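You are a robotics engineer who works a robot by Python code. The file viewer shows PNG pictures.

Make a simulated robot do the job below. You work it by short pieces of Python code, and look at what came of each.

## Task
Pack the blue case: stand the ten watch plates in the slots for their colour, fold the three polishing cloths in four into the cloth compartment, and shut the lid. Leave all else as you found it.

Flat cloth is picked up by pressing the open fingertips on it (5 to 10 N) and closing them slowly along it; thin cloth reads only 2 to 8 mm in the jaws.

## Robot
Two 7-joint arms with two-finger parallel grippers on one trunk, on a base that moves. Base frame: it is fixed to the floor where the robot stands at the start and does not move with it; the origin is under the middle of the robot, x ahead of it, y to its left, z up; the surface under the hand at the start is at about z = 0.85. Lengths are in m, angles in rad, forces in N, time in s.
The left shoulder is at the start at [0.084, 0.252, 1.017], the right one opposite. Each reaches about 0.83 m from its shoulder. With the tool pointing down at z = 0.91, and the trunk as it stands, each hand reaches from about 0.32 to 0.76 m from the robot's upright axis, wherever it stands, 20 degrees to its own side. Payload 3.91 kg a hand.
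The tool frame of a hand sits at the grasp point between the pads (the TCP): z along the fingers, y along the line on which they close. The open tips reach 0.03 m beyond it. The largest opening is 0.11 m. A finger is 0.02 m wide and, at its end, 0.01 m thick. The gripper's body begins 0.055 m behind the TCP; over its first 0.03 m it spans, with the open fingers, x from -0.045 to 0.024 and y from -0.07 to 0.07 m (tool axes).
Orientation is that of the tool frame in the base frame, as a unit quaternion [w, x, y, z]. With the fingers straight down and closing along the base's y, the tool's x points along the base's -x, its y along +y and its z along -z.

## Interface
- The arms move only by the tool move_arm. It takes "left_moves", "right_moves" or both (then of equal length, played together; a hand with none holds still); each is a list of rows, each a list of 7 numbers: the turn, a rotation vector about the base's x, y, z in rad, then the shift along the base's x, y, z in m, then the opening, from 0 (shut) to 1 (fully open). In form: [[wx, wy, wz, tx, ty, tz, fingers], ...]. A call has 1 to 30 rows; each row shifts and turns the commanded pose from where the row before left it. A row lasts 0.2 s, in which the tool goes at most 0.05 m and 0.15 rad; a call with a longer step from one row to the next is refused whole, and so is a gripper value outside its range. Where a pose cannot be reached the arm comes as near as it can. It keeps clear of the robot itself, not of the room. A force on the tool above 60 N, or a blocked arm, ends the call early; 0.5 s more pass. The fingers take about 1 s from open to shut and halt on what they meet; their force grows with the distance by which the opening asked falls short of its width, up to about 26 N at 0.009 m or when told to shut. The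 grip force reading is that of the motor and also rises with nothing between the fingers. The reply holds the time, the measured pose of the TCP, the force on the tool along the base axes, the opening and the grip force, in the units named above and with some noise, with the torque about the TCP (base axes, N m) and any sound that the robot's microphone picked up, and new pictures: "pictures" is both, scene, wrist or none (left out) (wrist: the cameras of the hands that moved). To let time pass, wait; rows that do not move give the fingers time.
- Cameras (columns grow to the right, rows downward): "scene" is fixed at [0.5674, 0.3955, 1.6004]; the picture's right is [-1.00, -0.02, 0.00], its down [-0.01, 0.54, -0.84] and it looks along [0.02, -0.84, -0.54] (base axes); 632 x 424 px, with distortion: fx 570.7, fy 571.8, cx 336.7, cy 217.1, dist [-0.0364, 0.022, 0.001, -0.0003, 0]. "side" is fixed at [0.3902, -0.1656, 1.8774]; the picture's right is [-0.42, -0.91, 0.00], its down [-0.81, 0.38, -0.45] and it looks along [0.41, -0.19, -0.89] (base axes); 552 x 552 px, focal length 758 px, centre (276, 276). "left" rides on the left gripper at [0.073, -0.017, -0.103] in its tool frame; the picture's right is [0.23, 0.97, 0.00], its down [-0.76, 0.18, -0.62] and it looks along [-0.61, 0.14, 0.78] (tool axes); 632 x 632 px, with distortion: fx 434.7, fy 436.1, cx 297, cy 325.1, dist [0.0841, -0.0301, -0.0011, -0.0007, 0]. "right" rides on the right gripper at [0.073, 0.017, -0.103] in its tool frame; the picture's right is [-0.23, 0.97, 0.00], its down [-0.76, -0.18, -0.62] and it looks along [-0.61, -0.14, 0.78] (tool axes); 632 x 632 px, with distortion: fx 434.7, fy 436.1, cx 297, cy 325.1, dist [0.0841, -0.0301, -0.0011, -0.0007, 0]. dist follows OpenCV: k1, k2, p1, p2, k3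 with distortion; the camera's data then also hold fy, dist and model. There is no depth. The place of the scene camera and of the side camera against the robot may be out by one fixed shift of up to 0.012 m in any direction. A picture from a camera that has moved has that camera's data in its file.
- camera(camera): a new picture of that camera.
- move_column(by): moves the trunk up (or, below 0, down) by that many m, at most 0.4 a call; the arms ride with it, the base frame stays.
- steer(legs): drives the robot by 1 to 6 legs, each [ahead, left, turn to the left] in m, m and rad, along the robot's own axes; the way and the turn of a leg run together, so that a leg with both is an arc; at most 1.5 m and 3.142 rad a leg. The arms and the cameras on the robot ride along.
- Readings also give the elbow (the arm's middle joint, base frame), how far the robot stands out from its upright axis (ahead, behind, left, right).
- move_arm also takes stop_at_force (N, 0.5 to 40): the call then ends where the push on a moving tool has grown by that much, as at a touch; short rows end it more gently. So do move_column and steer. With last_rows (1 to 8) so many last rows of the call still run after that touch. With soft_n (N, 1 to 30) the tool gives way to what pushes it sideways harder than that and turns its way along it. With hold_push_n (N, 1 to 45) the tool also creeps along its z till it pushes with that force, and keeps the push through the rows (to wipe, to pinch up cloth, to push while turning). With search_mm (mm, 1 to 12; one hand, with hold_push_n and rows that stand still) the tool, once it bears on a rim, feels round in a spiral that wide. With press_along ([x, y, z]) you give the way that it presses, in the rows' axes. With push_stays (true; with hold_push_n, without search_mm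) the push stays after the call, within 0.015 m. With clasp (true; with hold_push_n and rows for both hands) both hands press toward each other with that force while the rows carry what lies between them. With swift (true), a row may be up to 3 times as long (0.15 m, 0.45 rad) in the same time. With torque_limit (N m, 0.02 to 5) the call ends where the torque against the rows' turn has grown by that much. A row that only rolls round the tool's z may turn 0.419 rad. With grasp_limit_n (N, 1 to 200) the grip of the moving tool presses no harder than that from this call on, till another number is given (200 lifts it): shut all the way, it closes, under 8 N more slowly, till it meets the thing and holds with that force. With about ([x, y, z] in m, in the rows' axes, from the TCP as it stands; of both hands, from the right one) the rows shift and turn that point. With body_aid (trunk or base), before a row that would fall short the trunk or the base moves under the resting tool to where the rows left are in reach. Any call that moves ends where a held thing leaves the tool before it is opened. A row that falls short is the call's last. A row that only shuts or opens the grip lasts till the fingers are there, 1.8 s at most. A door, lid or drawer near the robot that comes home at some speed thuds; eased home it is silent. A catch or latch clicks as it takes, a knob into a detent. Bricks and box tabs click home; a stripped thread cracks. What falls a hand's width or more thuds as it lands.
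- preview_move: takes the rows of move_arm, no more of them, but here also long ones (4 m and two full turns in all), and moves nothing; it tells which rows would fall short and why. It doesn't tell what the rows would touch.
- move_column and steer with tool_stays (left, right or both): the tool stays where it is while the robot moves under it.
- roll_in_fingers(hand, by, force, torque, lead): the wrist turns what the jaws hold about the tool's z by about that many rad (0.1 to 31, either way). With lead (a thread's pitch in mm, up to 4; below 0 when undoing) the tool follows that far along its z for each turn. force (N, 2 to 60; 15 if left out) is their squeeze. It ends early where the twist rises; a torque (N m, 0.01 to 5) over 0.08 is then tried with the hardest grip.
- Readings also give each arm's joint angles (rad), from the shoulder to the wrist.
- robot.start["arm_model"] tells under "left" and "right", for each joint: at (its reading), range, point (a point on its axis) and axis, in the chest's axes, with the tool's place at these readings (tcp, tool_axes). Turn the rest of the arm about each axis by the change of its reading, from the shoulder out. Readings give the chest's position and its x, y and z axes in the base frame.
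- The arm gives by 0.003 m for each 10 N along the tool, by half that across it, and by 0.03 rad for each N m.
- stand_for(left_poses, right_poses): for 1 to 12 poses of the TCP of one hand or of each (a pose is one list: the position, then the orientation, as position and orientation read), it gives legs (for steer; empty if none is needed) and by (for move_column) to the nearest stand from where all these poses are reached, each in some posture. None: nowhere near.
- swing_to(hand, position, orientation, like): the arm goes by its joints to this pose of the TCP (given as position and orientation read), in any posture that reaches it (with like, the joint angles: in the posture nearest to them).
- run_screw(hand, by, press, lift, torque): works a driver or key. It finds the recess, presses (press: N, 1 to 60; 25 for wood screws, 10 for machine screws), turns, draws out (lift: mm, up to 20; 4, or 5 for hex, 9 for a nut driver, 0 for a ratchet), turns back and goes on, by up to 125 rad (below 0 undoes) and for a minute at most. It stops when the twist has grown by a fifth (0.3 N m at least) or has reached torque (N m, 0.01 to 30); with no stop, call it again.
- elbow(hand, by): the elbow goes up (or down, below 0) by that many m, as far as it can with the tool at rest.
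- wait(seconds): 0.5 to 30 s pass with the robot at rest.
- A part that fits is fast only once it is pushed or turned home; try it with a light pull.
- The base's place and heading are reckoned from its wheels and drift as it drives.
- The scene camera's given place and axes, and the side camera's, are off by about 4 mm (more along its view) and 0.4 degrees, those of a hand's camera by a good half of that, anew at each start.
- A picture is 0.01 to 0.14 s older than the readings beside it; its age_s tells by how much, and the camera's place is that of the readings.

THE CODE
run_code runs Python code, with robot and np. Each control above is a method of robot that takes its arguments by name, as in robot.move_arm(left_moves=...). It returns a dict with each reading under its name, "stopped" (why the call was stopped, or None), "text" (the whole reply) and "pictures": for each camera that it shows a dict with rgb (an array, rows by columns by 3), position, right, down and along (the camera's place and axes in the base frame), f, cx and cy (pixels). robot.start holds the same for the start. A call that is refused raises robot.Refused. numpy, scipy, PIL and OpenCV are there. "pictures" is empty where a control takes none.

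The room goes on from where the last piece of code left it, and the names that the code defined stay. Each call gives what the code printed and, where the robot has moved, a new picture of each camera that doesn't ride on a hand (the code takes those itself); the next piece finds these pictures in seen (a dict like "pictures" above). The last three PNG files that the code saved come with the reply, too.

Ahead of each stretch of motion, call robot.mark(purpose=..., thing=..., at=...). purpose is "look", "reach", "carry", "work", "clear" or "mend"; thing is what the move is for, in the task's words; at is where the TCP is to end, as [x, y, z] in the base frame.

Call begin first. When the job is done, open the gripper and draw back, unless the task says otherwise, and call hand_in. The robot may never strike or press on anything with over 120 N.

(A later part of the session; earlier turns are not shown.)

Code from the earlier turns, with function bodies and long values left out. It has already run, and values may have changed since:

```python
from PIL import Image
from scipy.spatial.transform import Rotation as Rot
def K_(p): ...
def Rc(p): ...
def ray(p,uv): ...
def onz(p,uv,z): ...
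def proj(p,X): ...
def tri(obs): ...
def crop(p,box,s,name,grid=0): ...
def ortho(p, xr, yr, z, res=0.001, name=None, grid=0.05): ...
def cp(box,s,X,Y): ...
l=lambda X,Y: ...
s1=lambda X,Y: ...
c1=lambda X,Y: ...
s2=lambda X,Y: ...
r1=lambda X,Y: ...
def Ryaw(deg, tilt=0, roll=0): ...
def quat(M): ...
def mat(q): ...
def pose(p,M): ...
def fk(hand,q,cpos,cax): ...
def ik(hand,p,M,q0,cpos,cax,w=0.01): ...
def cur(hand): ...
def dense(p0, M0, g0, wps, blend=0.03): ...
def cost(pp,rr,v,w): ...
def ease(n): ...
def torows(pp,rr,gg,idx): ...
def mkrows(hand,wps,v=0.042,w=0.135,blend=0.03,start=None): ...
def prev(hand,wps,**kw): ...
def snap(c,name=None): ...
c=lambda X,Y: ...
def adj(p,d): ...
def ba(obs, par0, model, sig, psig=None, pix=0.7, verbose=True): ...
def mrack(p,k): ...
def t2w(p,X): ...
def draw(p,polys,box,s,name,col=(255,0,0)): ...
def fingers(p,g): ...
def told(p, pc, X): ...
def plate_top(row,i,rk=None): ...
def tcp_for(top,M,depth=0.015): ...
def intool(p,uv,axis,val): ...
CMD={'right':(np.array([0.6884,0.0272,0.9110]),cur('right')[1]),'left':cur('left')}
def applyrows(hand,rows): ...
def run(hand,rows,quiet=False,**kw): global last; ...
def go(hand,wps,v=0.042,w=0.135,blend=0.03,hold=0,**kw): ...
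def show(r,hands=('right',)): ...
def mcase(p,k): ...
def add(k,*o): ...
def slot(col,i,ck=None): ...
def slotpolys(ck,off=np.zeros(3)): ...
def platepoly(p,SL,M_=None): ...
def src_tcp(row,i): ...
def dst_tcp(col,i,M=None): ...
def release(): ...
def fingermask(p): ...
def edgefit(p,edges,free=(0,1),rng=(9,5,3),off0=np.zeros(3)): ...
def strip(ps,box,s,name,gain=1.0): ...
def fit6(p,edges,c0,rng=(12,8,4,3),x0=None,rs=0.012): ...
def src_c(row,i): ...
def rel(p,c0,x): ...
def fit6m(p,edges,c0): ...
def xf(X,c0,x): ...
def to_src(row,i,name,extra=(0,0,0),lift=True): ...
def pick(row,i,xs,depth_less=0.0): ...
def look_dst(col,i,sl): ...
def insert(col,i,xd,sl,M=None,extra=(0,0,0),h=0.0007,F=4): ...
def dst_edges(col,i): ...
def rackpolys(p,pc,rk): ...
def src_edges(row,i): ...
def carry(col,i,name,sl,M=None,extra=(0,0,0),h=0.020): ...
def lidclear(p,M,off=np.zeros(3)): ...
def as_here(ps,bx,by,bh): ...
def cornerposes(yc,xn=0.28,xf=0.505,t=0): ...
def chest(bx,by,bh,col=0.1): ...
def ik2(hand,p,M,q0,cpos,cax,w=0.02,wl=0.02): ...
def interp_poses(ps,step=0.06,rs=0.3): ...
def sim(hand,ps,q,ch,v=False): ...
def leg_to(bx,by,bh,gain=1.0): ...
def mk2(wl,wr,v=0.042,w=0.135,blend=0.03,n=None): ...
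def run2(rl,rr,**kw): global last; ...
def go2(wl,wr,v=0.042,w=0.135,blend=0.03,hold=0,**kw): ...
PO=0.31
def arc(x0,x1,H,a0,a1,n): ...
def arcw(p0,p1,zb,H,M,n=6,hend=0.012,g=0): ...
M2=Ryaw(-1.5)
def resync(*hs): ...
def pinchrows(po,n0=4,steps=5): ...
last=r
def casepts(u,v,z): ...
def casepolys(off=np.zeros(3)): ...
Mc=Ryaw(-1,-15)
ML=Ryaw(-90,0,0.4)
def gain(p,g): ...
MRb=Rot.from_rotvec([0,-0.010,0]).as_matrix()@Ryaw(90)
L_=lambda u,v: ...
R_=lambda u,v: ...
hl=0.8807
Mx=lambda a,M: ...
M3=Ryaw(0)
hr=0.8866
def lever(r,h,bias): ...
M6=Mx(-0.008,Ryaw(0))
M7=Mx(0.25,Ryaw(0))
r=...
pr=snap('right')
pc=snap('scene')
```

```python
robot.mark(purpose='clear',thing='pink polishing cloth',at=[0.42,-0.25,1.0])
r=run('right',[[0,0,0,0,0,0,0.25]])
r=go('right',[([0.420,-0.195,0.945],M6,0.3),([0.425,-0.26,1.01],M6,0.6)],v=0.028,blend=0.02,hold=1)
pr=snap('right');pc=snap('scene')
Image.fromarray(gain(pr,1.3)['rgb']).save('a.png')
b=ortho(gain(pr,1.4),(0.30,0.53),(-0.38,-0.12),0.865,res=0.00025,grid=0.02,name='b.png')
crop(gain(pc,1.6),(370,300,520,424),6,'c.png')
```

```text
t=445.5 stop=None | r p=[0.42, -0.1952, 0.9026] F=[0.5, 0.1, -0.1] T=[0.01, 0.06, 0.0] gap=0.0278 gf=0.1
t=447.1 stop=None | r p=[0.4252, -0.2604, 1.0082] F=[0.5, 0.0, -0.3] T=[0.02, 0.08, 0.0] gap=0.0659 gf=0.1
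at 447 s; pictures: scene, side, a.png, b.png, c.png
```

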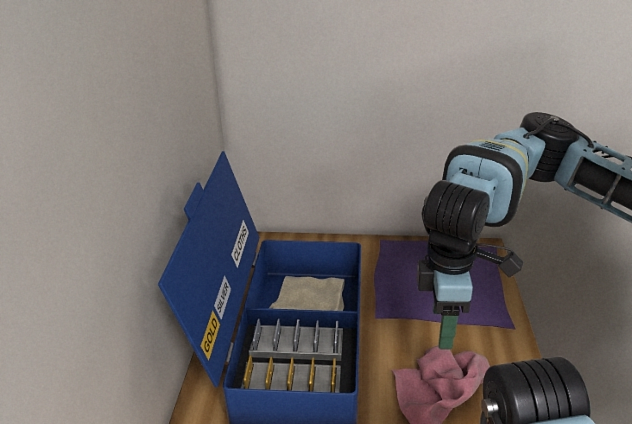

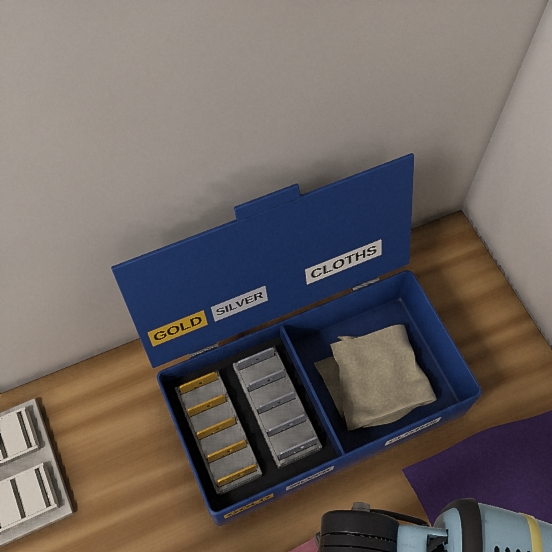

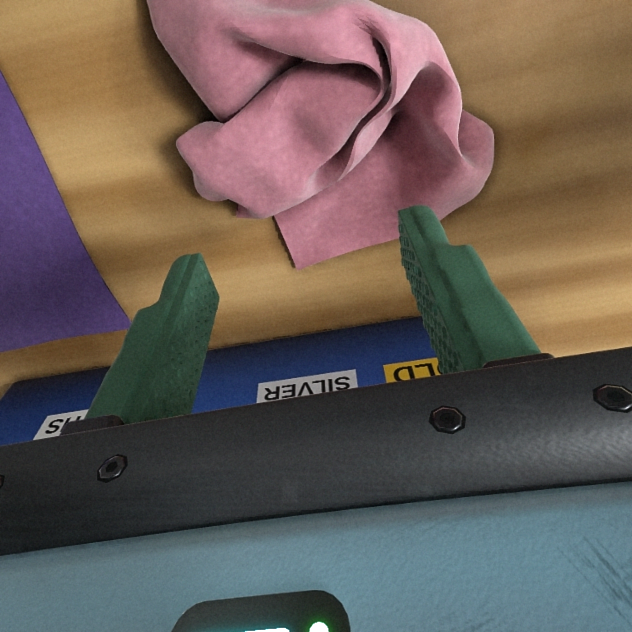

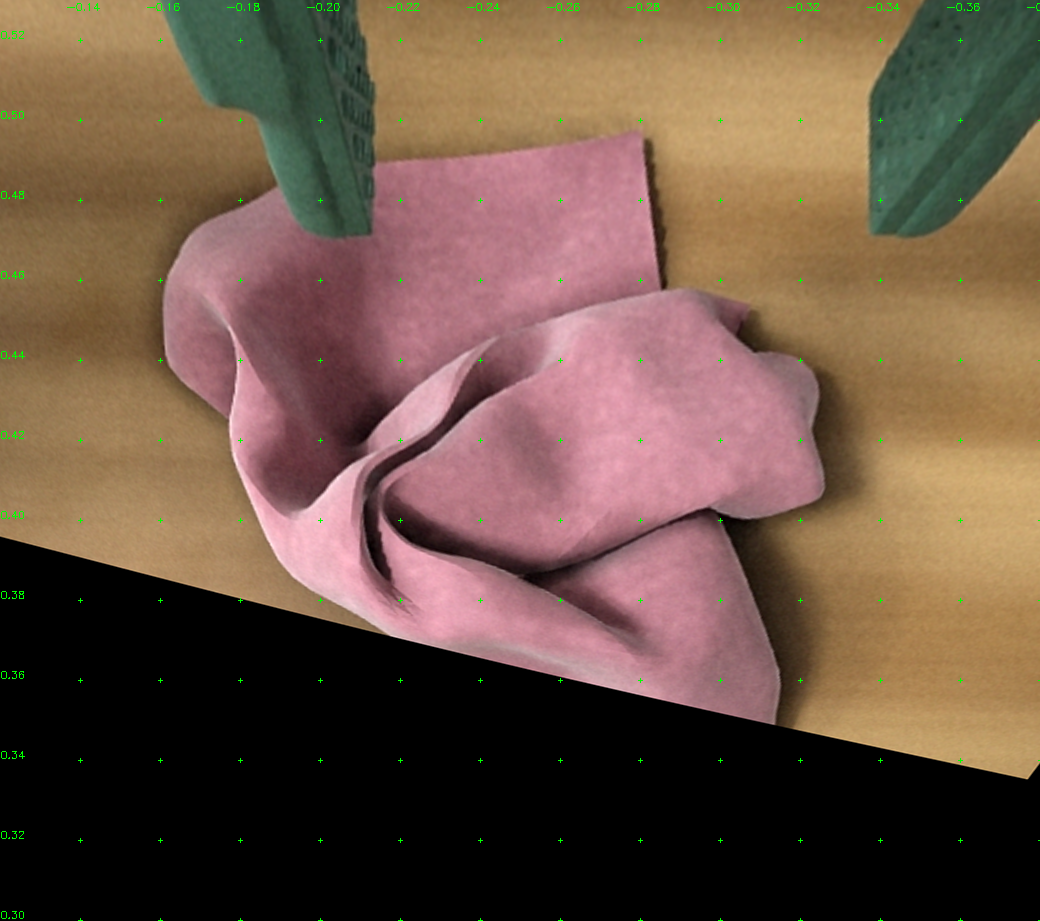

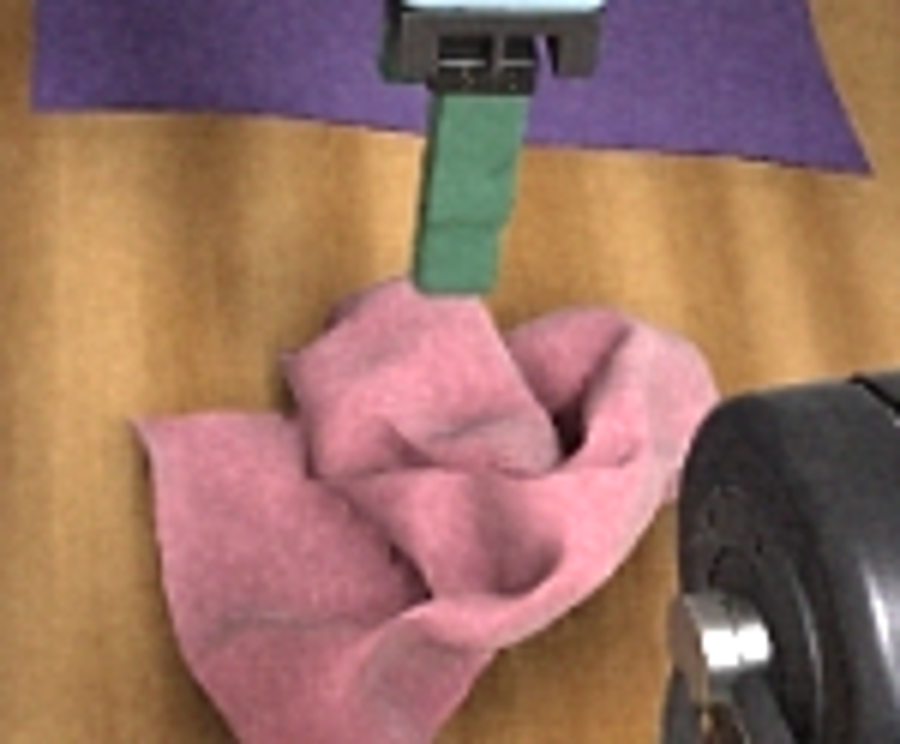

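```python
import inspect
print(cur('left'), cur('right'))
ps=snap('side','side.png'); pr=snap('right','right.png'); pl=snap('left','left.png')
```

```text
(array([0.4107, 0.0607, 1.0085]), array([[-0.0014,  0.9999, -0.0113],
       [ 1.    ,  0.0014, -0.    ],
       [ 0.    , -0.0113, -0.9999]])) (array([ 0.4252, -0.2604,  1.0082]), array([[-1.    ,  0.006 , -0.006 ],
       [ 0.006 ,  0.9999, -0.014 ],
       [ 0.006 , -0.014 , -0.9999]]))
at 447 s; pictures: side.png, right.png, left.png
```

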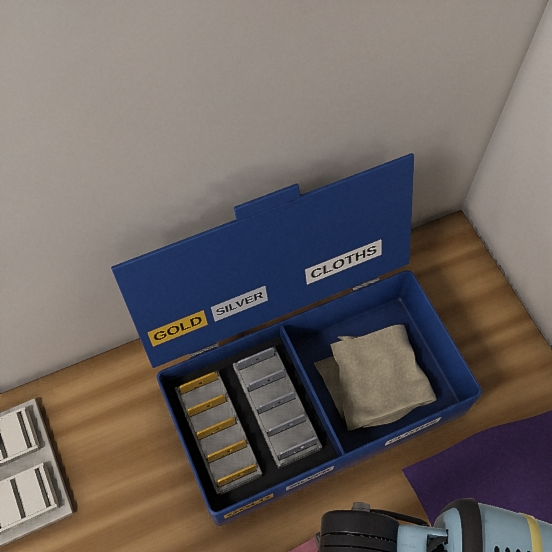

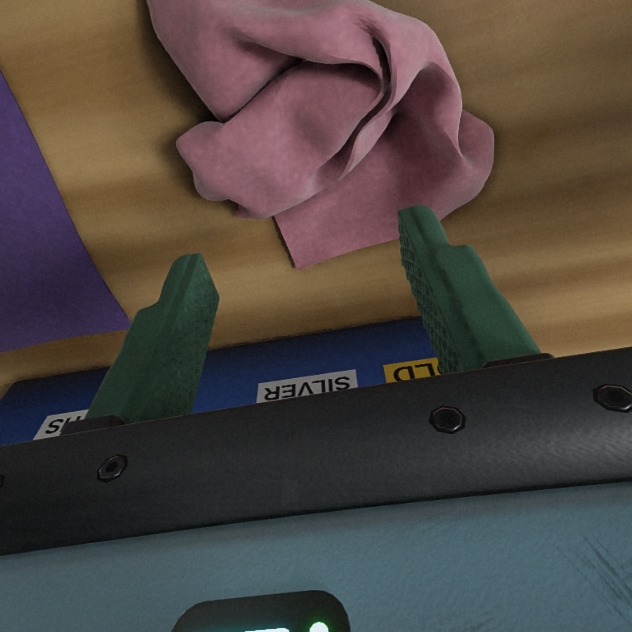

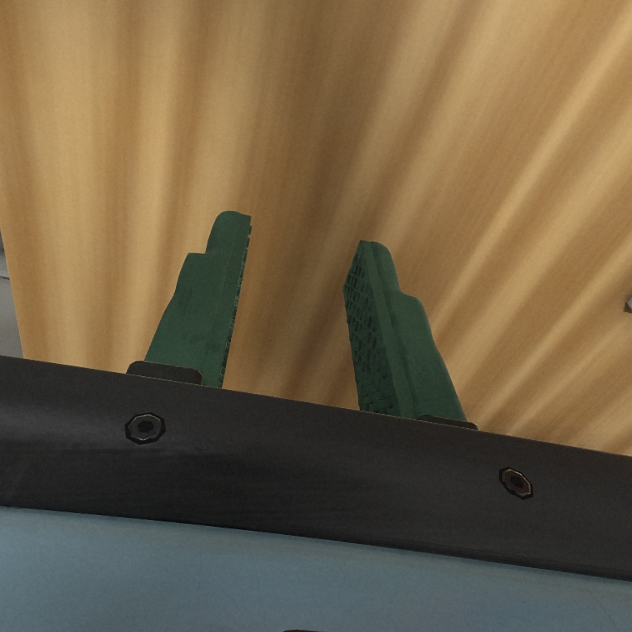

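```python
psc=snap('scene')
crop(psc,(250,100,632,424),3,'sc.png')
a=ortho(pr,(0.28,0.56),(-0.42,-0.10),0.859,res=0.0004,name='o_r.png',grid=0.02)
crop(pr,(130,0,520,290),3,'r_c.png')
print(last['text'])
print(ML,MRb,M6,M2,M3,Mc,hl,hr,PO)
```

```text
time: 447.1
left_position: [0.4107, 0.0607, 1.0085]
left_orientation: [-0.004, 0.707, 0.708, -0.004]
left_contact_force: [0.1, 0.4, 0.0]
left_wrist_torque: [-0.06, 0.02, 0.01]
left_finger_gap: 0.0342
left_grip_force: 0.1
left_joint angles: [2.168, 0.579, -1.433, 1.876, 1.719, -1.73, -0.195]
left_elbow: [0.3242, 0.3519, 1.147]
right_position: [0.4252, -0.2604, 1.0082]
right_orientation: [-0.003, 0.003, 1.0, -0.007]
right_contact_force: [0.5, 0.0, -0.3]
right_wrist_torque: [0.02, 0.08, 0.0]
right_finger_gap: 0.0659
right_grip_force: 0.1
right_joint angles: [2.309, 0.726, -1.628, 1.812, 1.765, -1.639, 1.033]
right_elbow: [0.243, -0.5049, 1.176]
right joints allow a turn about the tool's z of: [1.92, -4.014]
trunk travel left (down, up): [-0.377, 0.137]
robot x, y, heading: [-0.0611, -0.0369, -0.058]
stands out: [0.55, 0.3, 0.47, 0.52]
chest position: [-0.0097, -0.039, 1.1237]
chest axes: [[0.8757, -0.0508, -0.4801], [0.0579, 0.9983, 0.0], [0.4793, -0.0278, 0.8772]]
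[[-0.     1.    -0.007]
 [ 1.     0.    -0.   ]
 [ 0.    -0.007 -1.   ]] [[-0.   -1.    0.01]
 [-1.    0.    0.  ]
 [-0.   -0.01 -1.  ]] [[-1.     0.     0.   ]
 [ 0.     1.    -0.008]
 [ 0.    -0.008 -1.   ]] [[-0.9997  0.0262  0.    ]
 [ 0.0262  0.9997  0.    ]
 [ 0.      0.     -1.    ]] [[-1.  0.  0.]
 [ 0.  1.  0.]
 [ 0.  0. -1.]] [[-0.9658  0.0175  0.2588]
 [ 0.0169  0.9998 -0.0045]
 [-0.2588  0.     -0.9659]] 0.8807 0.8866 0.31
at 447 s; pictures: sc.png, o_r.png, r_c.png
```

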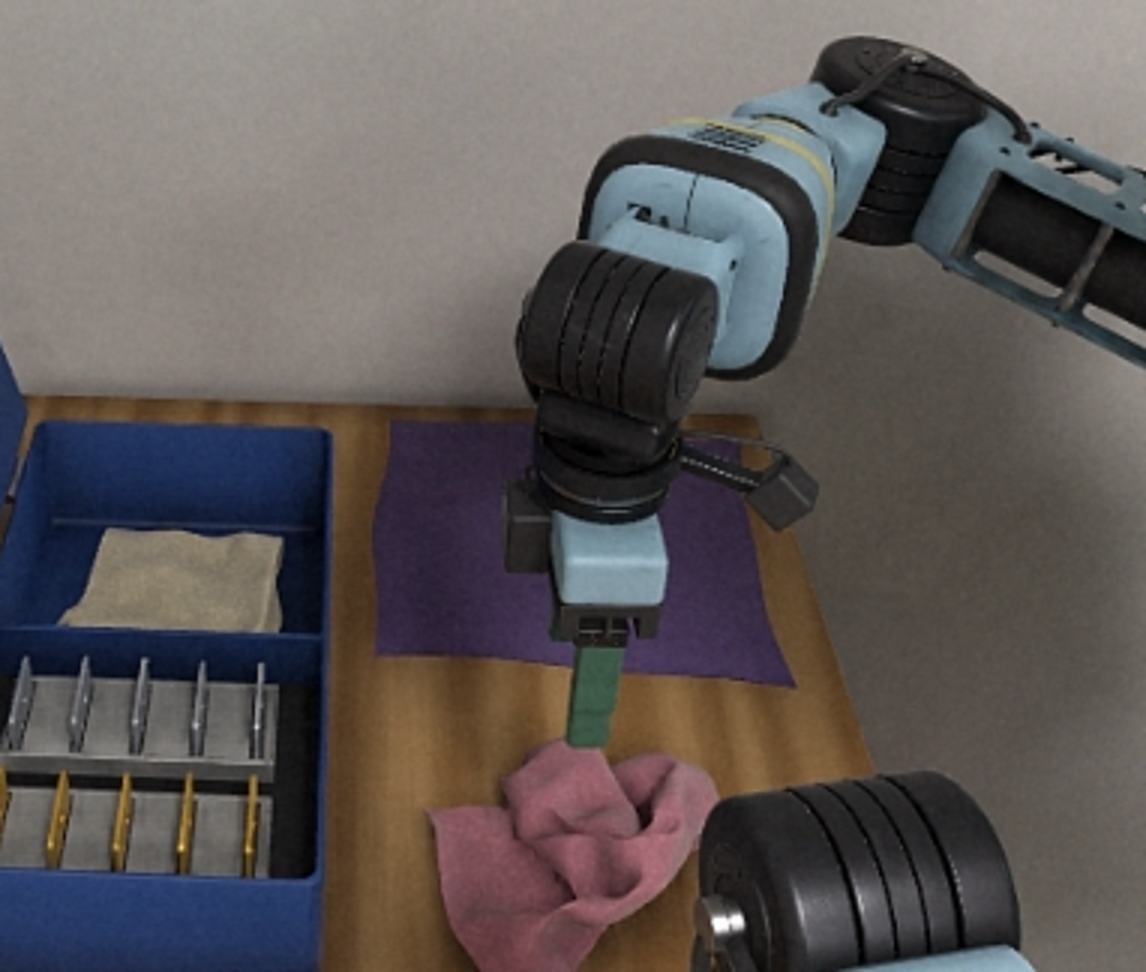

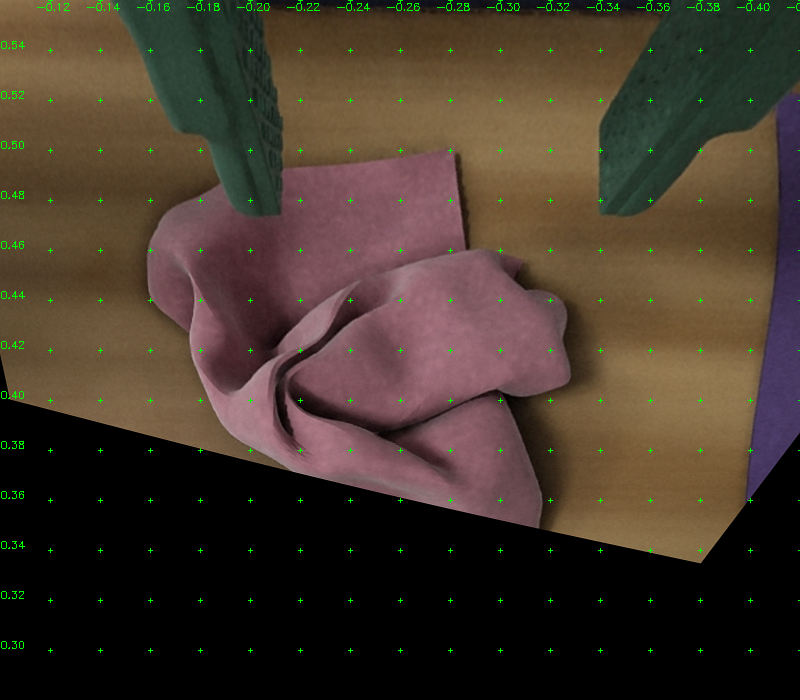

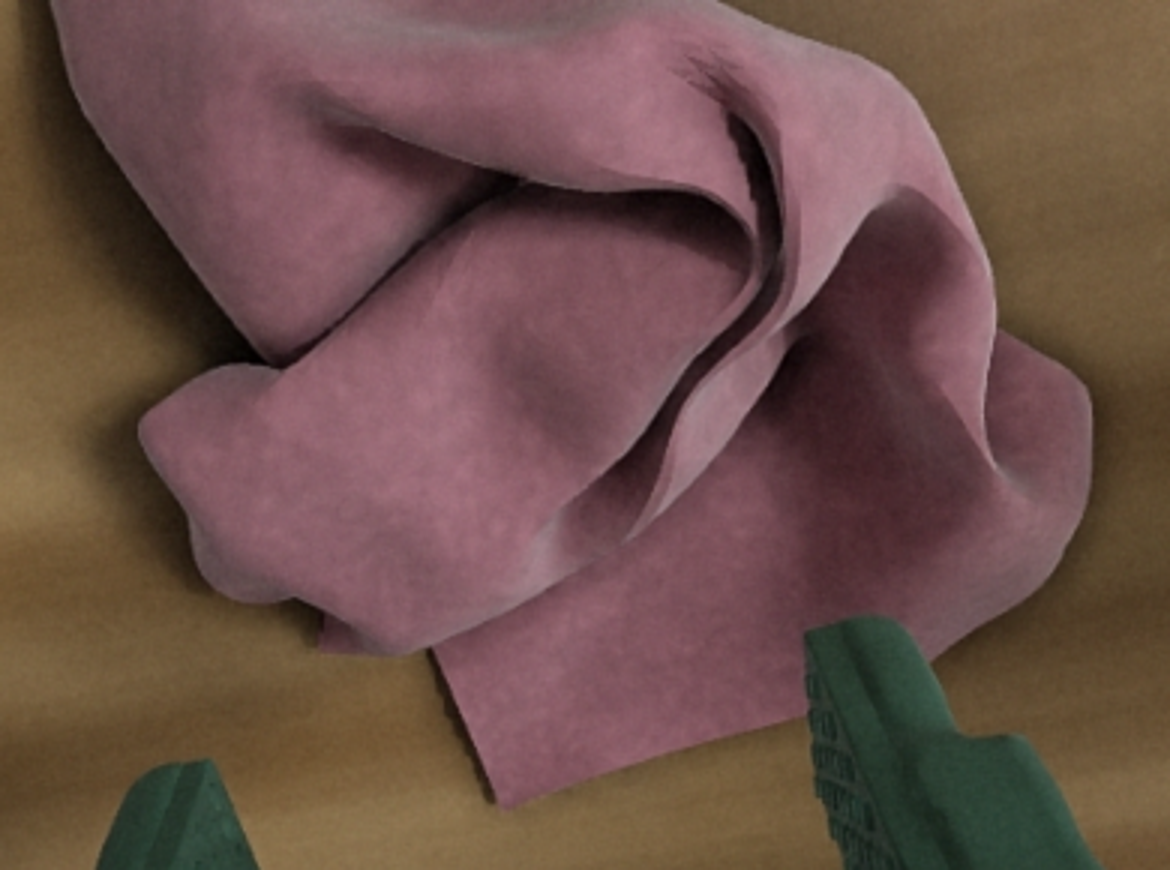

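```python
Rz=lambda d: Rot.from_euler('z',d,degrees=True).as_matrix()
Mp=Rz(6)@MRb
robot.mark(purpose='mend',thing='pink polishing cloth',at=[0.478,-0.263,0.887])
prev('right',[((0.478,-0.263,0.915),Mp,0.27)])
r=go('right',[((0.470,-0.263,0.96),Rz(-15)@MRb,0.33),((0.478,-0.263,0.912),Mp,0.27)],hold=1)
pr=snap('right','right.png')
a=ortho(pr,(0.38,0.54),(-0.34,-0.16),0.859,res=0.00025,name='o_r.png',grid=0.02)
print(cur('right'))
```

```text
14 every row is in reach
t=450.5 stop=None | r p=[0.4775, -0.2633, 0.9093] F=[0.6, 0.2, 0.0] T=[-0.01, 0.09, 0.01] gap=0.0304 gf=0.1
(array([ 0.4775, -0.2633,  0.9093]), array([[ 0.103 , -0.9946,  0.0102],
       [-0.9947, -0.1031, -0.0065],
       [ 0.0076, -0.0095, -0.9999]]))
at 450 s; pictures: scene, side, right.png, o_r.png
```

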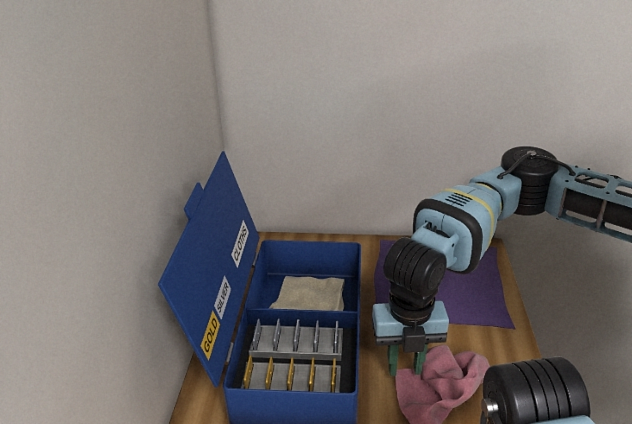

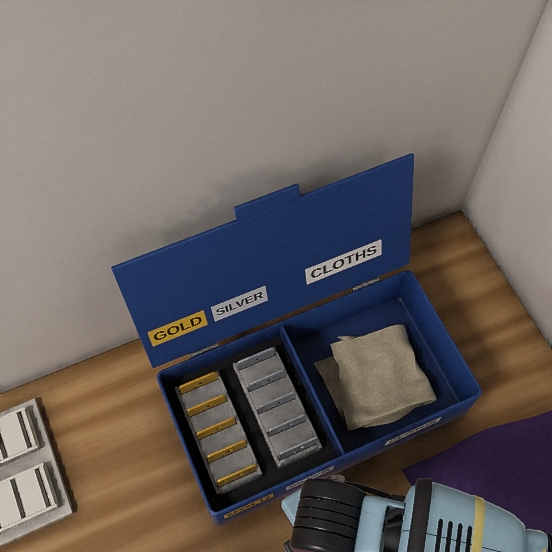

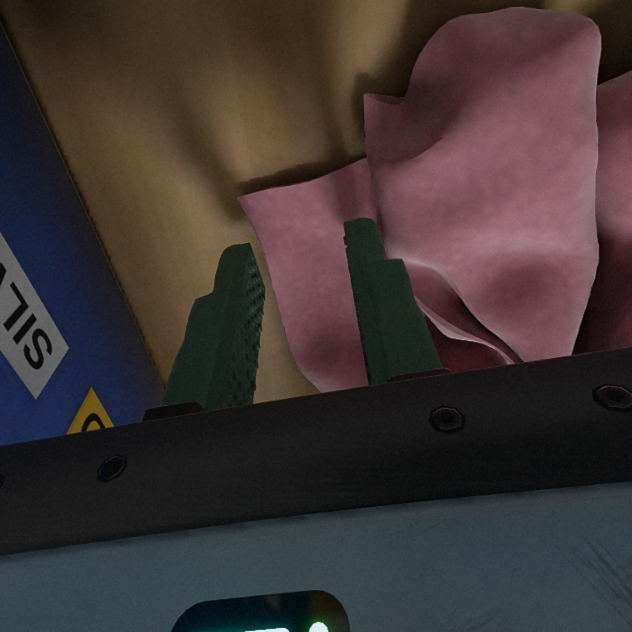

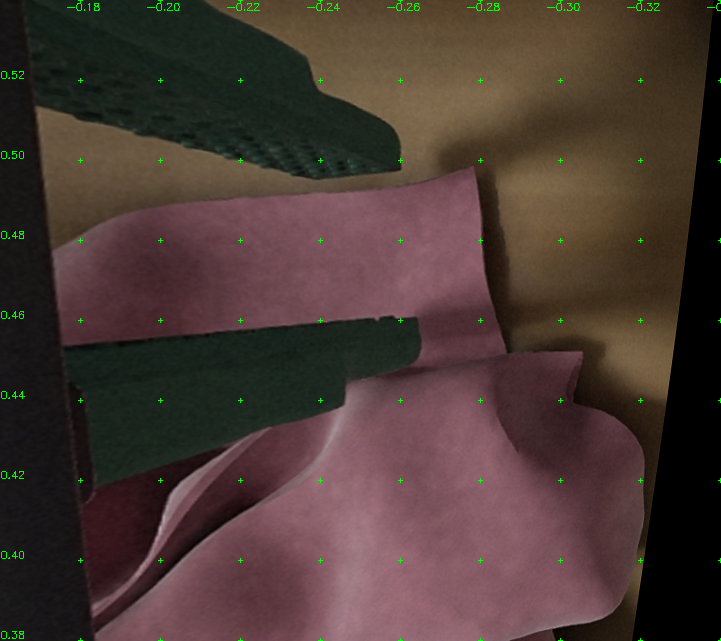

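```python
r=go('right',[((0.475,-0.2625,hr+0.005),Mp,0.27)],v=0.015)
r=run('right',[[0,0,0,0,0,0,0.27]]*5,hold_push_n=7)
print(lever(r,'right',0.08), cur('right')[0])
pr=snap('right','right.png')
```

```text
t=451.9 stop=None | r p=[0.4748, -0.263, 0.8898] F=[0.6, 0.2, 0.1] T=[-0.01, 0.07, 0.0] gap=0.0294 gf=0.1
resync [-0.0001  0.0006  0.0029]
t=453.1 stop=None | r p=[0.4751, -0.2631, 0.8887] F=[0.5, -0.6, 7.7] T=[-0.01, 0.24, 0.02] gap=0.0294 gf=0.4
0.020779220779220776 [ 0.4751 -0.2631  0.8887]
at 453 s; pictures: scene, side, right.png
```

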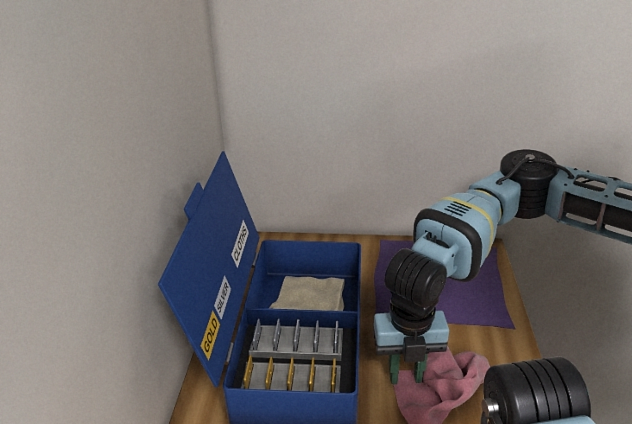

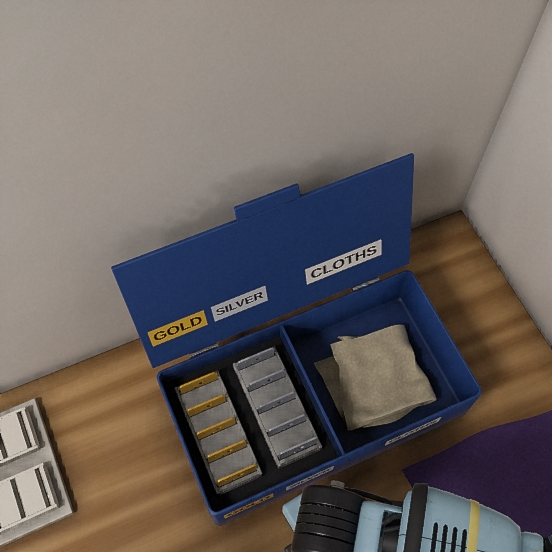

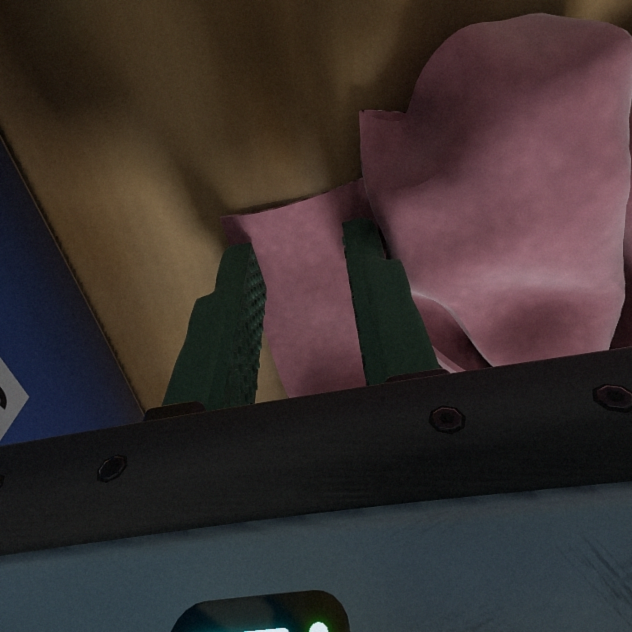

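```python
r=run('right',[[0,0.025,0,0,0,0,0.27]]*2+[[0,0,0,0,0,0,0.27]]*3,hold_push_n=7)
print(lever(r,'right',0.08), cur('right')[0])
pr=snap('right'); crop(pr,(180,80,480,400),3,'r_c.png')
```

```text
resync [-0.0002 -0.0002 -0.0001]
t=454.3 stop=None | r p=[0.4753, -0.2629, 0.8888] F=[1.7, -0.6, 7.3] T=[-0.03, -0.11, 0.0] gap=0.0298 gf=0.0
-0.021095890410958905 [ 0.4753 -0.2629  0.8888]
at 454 s; pictures: scene, side, r_c.png
```

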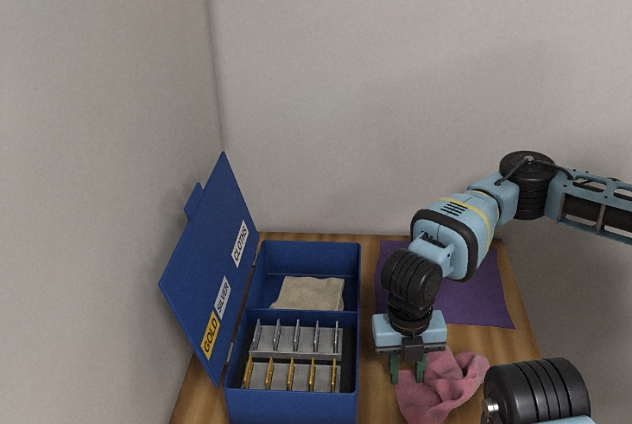

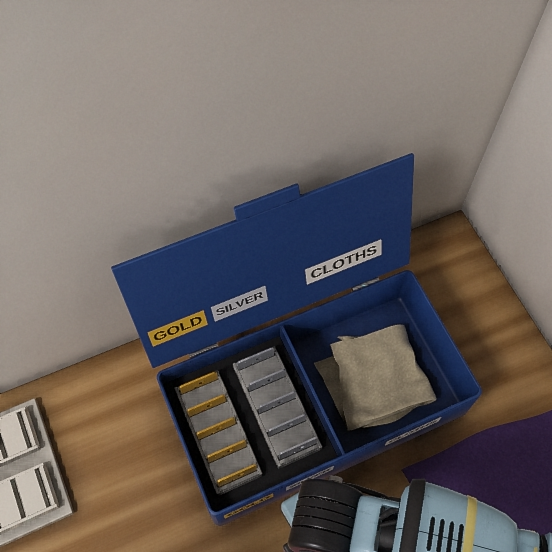

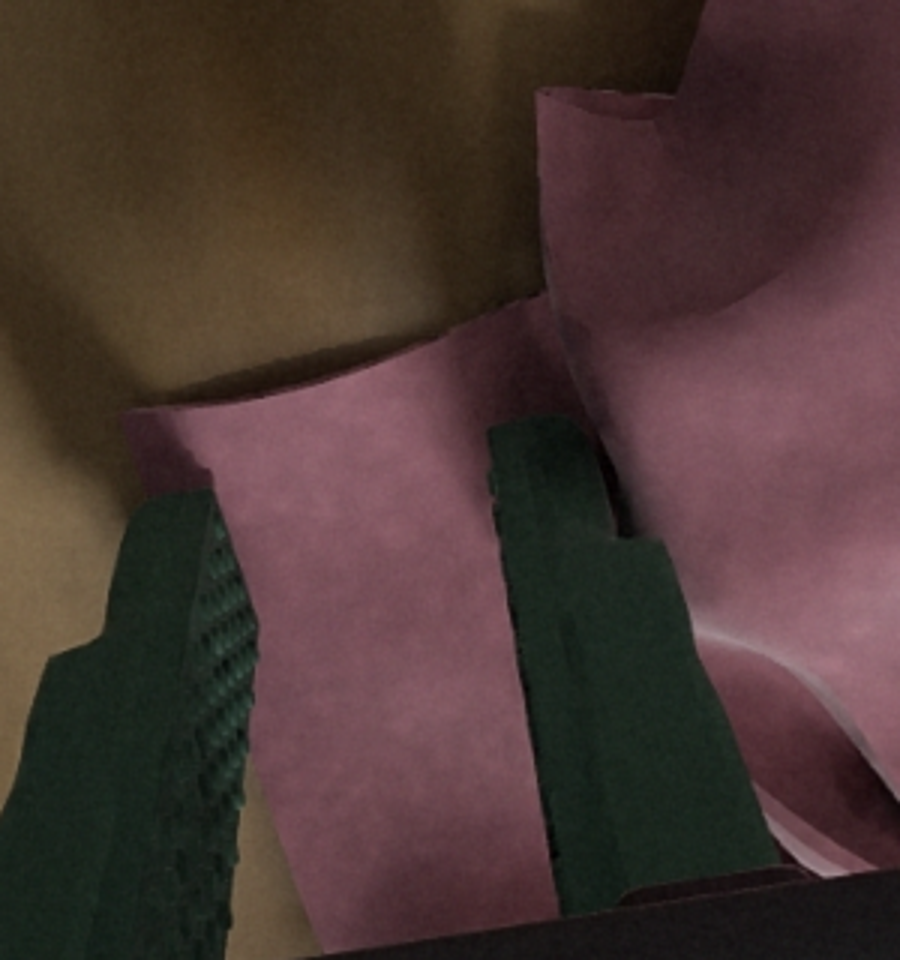

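```python
r=run('right',[[0,-0.025,0,0,0,0,0.27],[0,0,0,0,0,0,0.27],[0,0,0,0,0,0,0.2],[0,0,0,0,0,0,0.12],[0,0,0,0,0,0,0.0]],hold_push_n=7)
CMD['right']=(cur('right')[0]-[0,0,0.002],CMD['right'][1])
r=run('right',[[0,0,0,0,0,0.002,0]]*3+[[0,0,0,0,0,0,0]])
pr=snap('right'); crop(pr,(140,60,500,400),3,'r_c.png')
```

```text
resync [ 0.0009 -0.0003  0.0003]
t=456.4 stop=None | r p=[0.4744, -0.2626, 0.8885] F=[-0.5, 1.1, 5.5] T=[0.03, 0.12, 0.0] gap=0.0022 gf=25.6
t=457.2 stop=None | r p=[0.4743, -0.2627, 0.8916] F=[0.3, 0.1, -0.4] T=[-0.01, 0.05, 0.0] gap=0.0022 gf=26.0
at 457 s; pictures: scene, side, r_c.png
```

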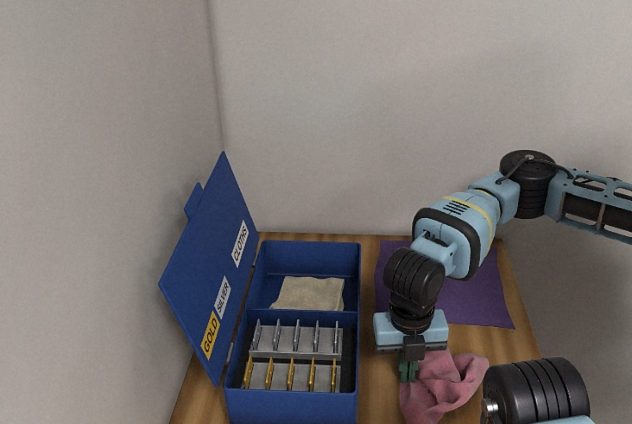

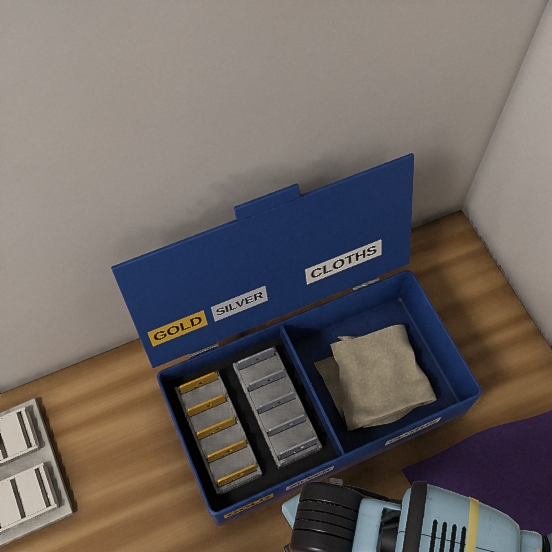

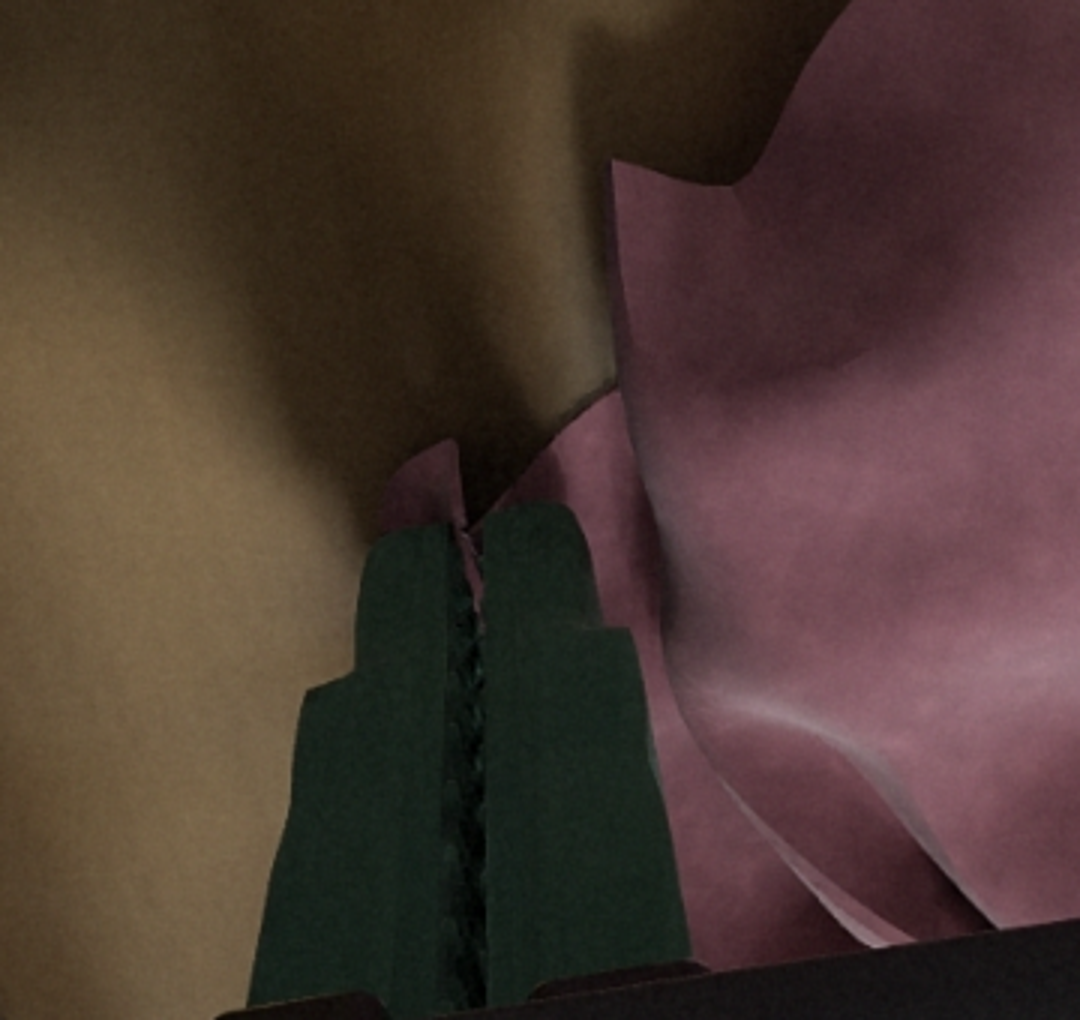

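```python
robot.mark(purpose='mend',thing='pink polishing cloth',at=[0.39,-0.15,1.24])
wp=[((0.46,-0.25,0.96),Mp,0),((0.41,-0.20,1.12),MRb,0),((0.39,-0.15,1.24),MRb,0)]
prev('right',wp,v=0.03)
r=go('right',wp,v=0.03,hold=3)
psc=snap('scene'); crop(psc,(300,130,600,424),3,'sc.png')
pr=snap('right','right.png'); pl=snap('left','left.png')
```

```text
14 every row is in reach
t=460.7 stop=None | r p=[0.3897, -0.1498, 1.2392] F=[0.4, 0.2, -0.5] T=[-0.01, 0.06, 0.01] gap=0.0022 gf=26.0
at 462 s; pictures: scene, side, sc.png, right.png, left.png
```

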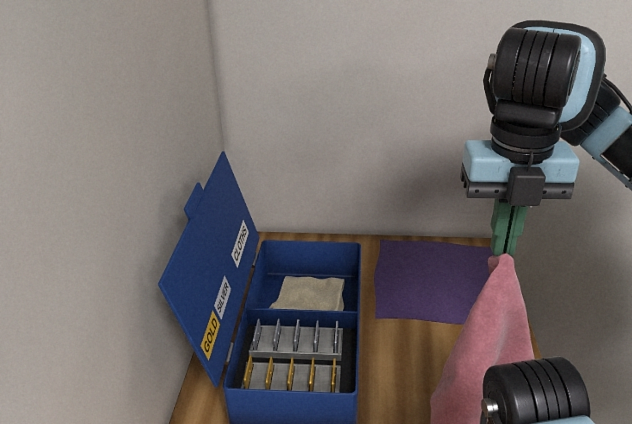

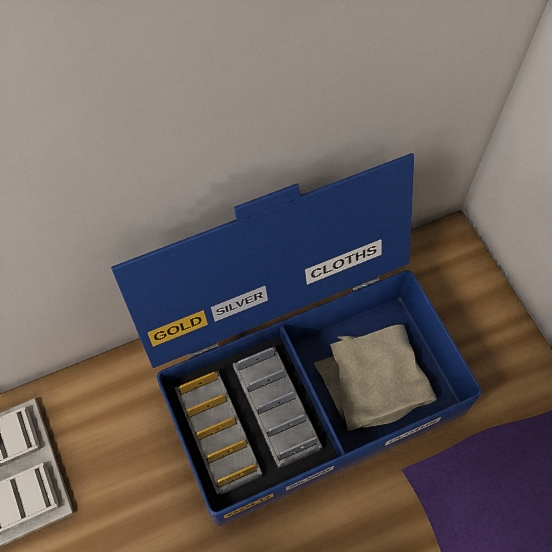

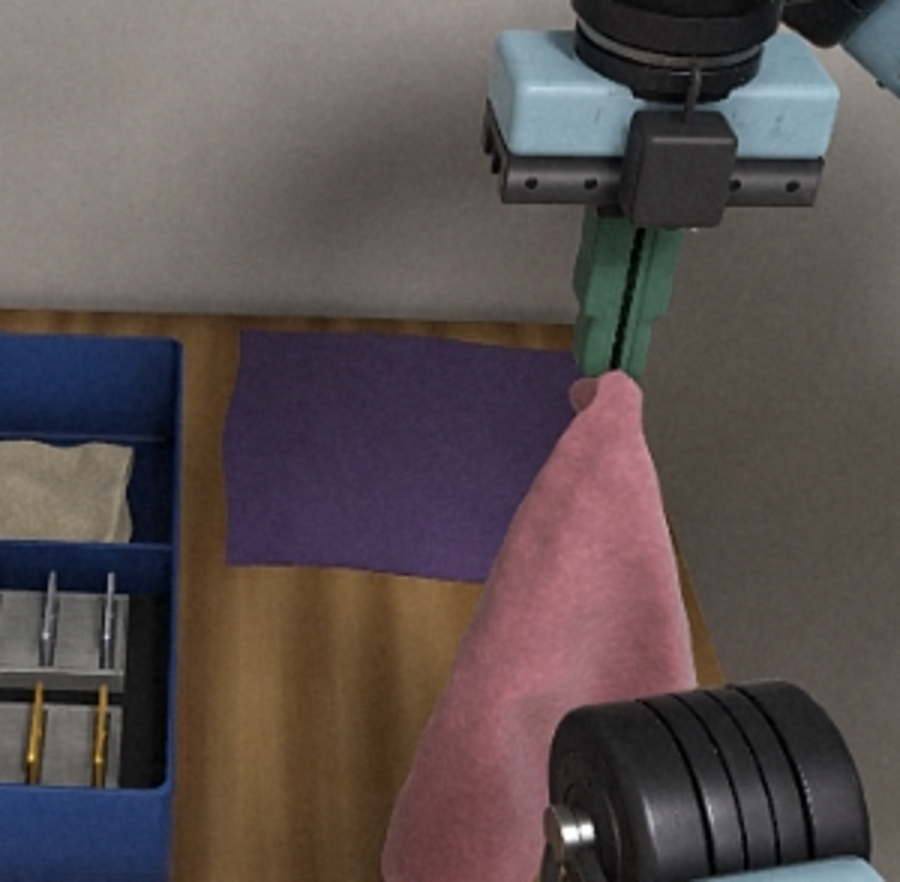

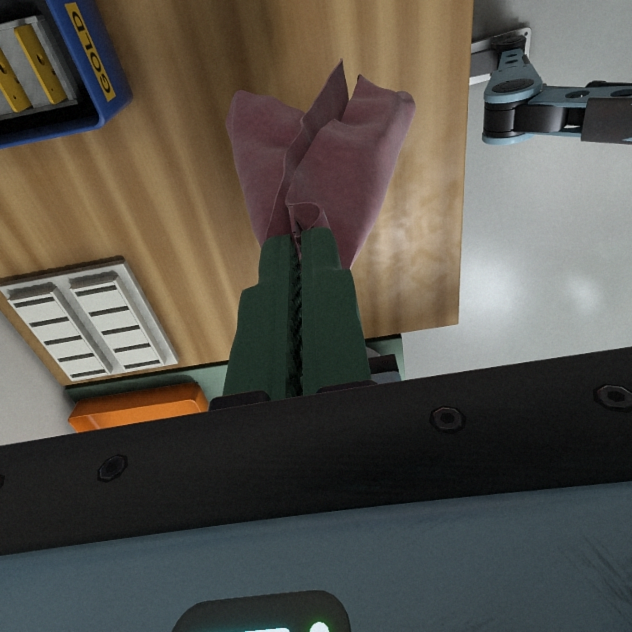

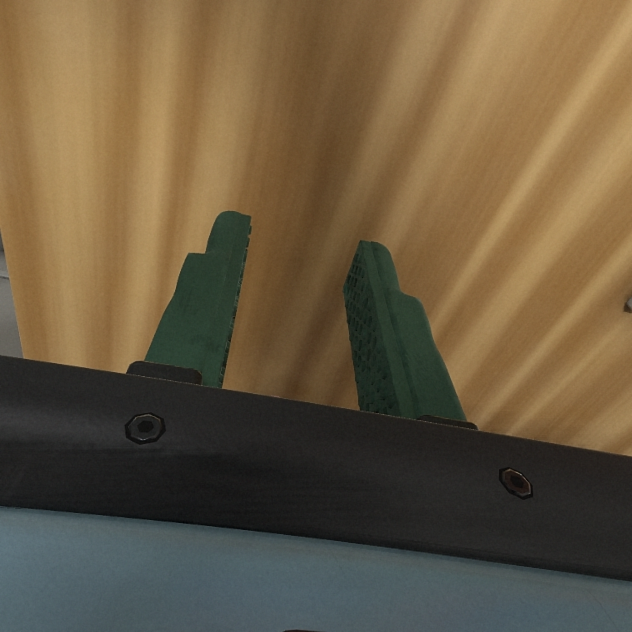

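```python
pg=dict(pr); pg['rgb']=gain(pr,1.5)['rgb'] if isinstance(gain(pr,1.5),dict) else gain(pr,1.5)
crop(pg,(200,40,440,290),4,'r_c.png',grid=20)
tip=cur('right')[0]-[0,0,0.03]
for uv in [(343,59),(360,74),(236,92),(413,95)]:
    v=ray(pr,[uv])[0]; v=v/np.linalg.norm(v); o=pr['position']
    for L in (0.225,0.24,0.33):
        b=(o-tip)@v; t=-b+np.sqrt(b*b-((o-tip)@(o-tip)-L*L)); print(uv,L,o+t*v)
```

```text
(343, 59) 0.225 [ 0.356  -0.1714  0.9878]
(343, 59) 0.24 [ 0.3552 -0.1692  0.9725]
(343, 59) 0.33 [ 0.3509 -0.1561  0.8815]
(360, 74) 0.225 [ 0.3458 -0.1602  0.9888]
(360, 74) 0.24 [ 0.3446 -0.1575  0.9736]
(360, 74) 0.33 [ 0.3378 -0.1417  0.8834]
(236, 92) 0.225 [ 0.4337 -0.169   0.9894]
(236, 92) 0.24 [ 0.4363 -0.1668  0.9744]
(236, 92) 0.33 [ 0.4517 -0.1533  0.8851]
(413, 95) 0.225 [ 0.3123 -0.1409  0.9981]
(413, 95) 0.24 [ 0.3097 -0.1374  0.9833]
(413, 95) 0.33 [ 0.2942 -0.1166  0.8951]
at 462 s; pictures: r_c.png
```

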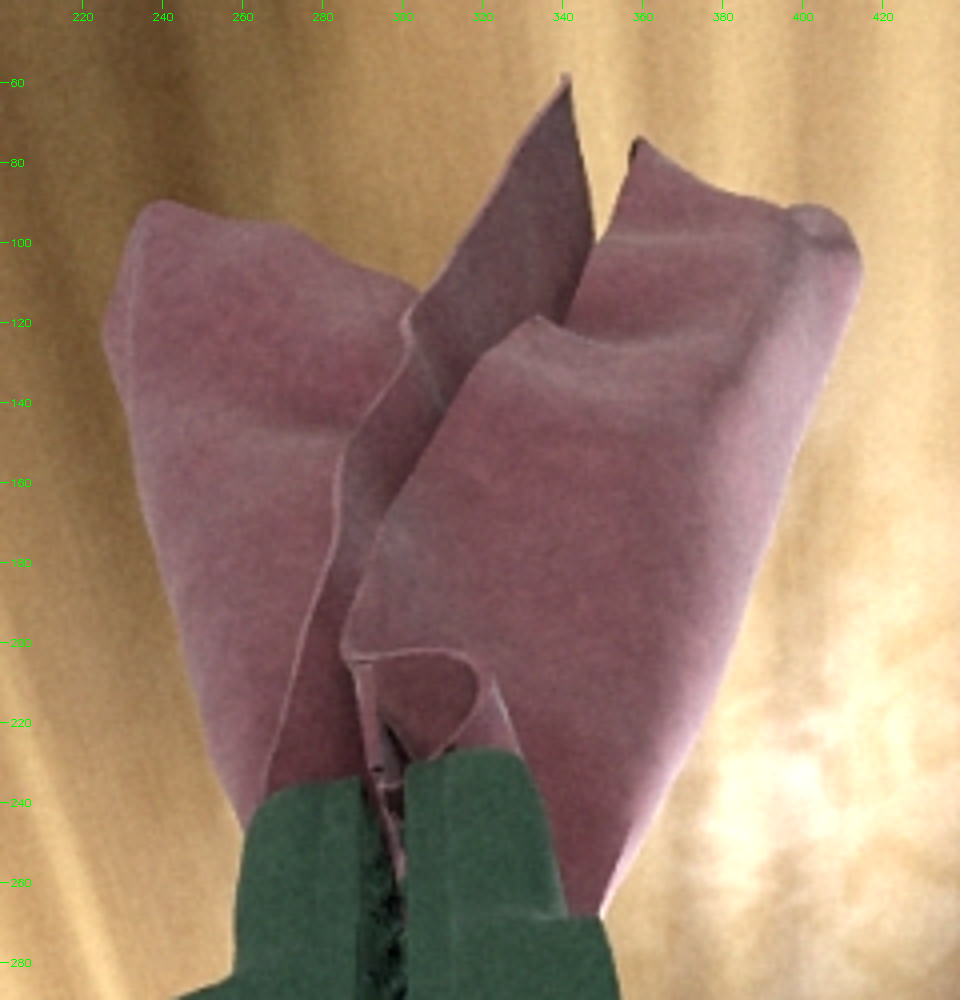

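```python
Mk=Rz(-140)@MRb
robot.mark(purpose='mend',thing='pink polishing cloth',at=[0.485,-0.33,0.915])
wp=[((0.35,-0.13,1.24),Rz(-70)@MRb,0),((0.31,-0.11,1.235),Mk,0)]
wp2=[((0.33,-0.135,1.18),Mk,0),((0.485,-0.33,0.915),Mk,0)]
rows=mkrows('right',wp+wp2,v=0.045,w=0.15); print(len(rows)); print(robot.preview_move(right_moves=rows[:30])['text'])
rv=Rot.from_matrix(Mk@MRb.T).as_rotvec()
print(robot.preview_move(right_moves=[[*rv,-0.08,0.04,-0.005,0],[0,0,0,0.02,-0.025,-0.055,0],[0,0,0,0.155,-0.195,-0.265,0]])['text'])
```

```text
27
every row is in reach
every row is in reach
at 462 s; pictures: scene, side
```

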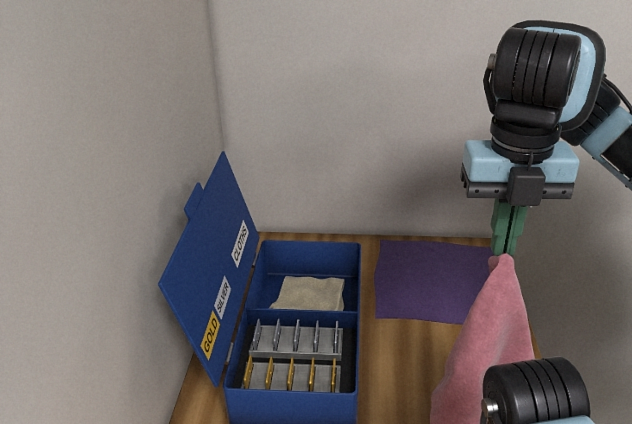

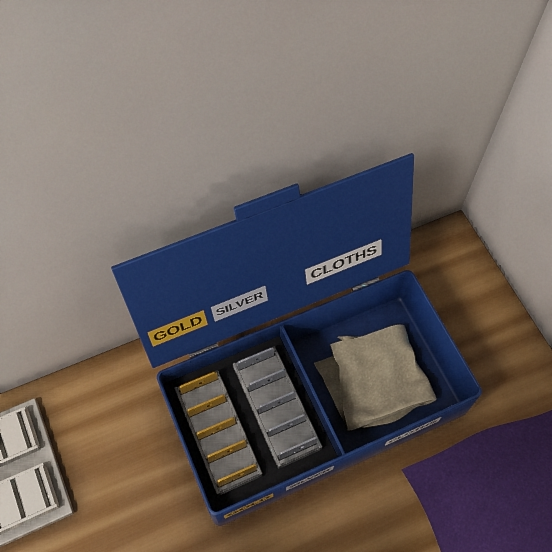

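```python
r=go('right',wp,v=0.04,w=0.14,hold=2)
pr=snap('right'); pg=dict(pr); pg['rgb']=gain(pr,1.4)['rgb'] if isinstance(gain(pr,1.4),dict) else gain(pr,1.4)
crop(pg,(170,20,470,300),3,'r_c.png',grid=20)
```

```text
t=468.6 stop=None | r p=[0.3109, -0.1103, 1.2333] F=[0.4, 0.2, -0.4] T=[0.0, 0.06, 0.04] gap=0.0019 gf=25.6
at 469 s; pictures: scene, side, r_c.png
```

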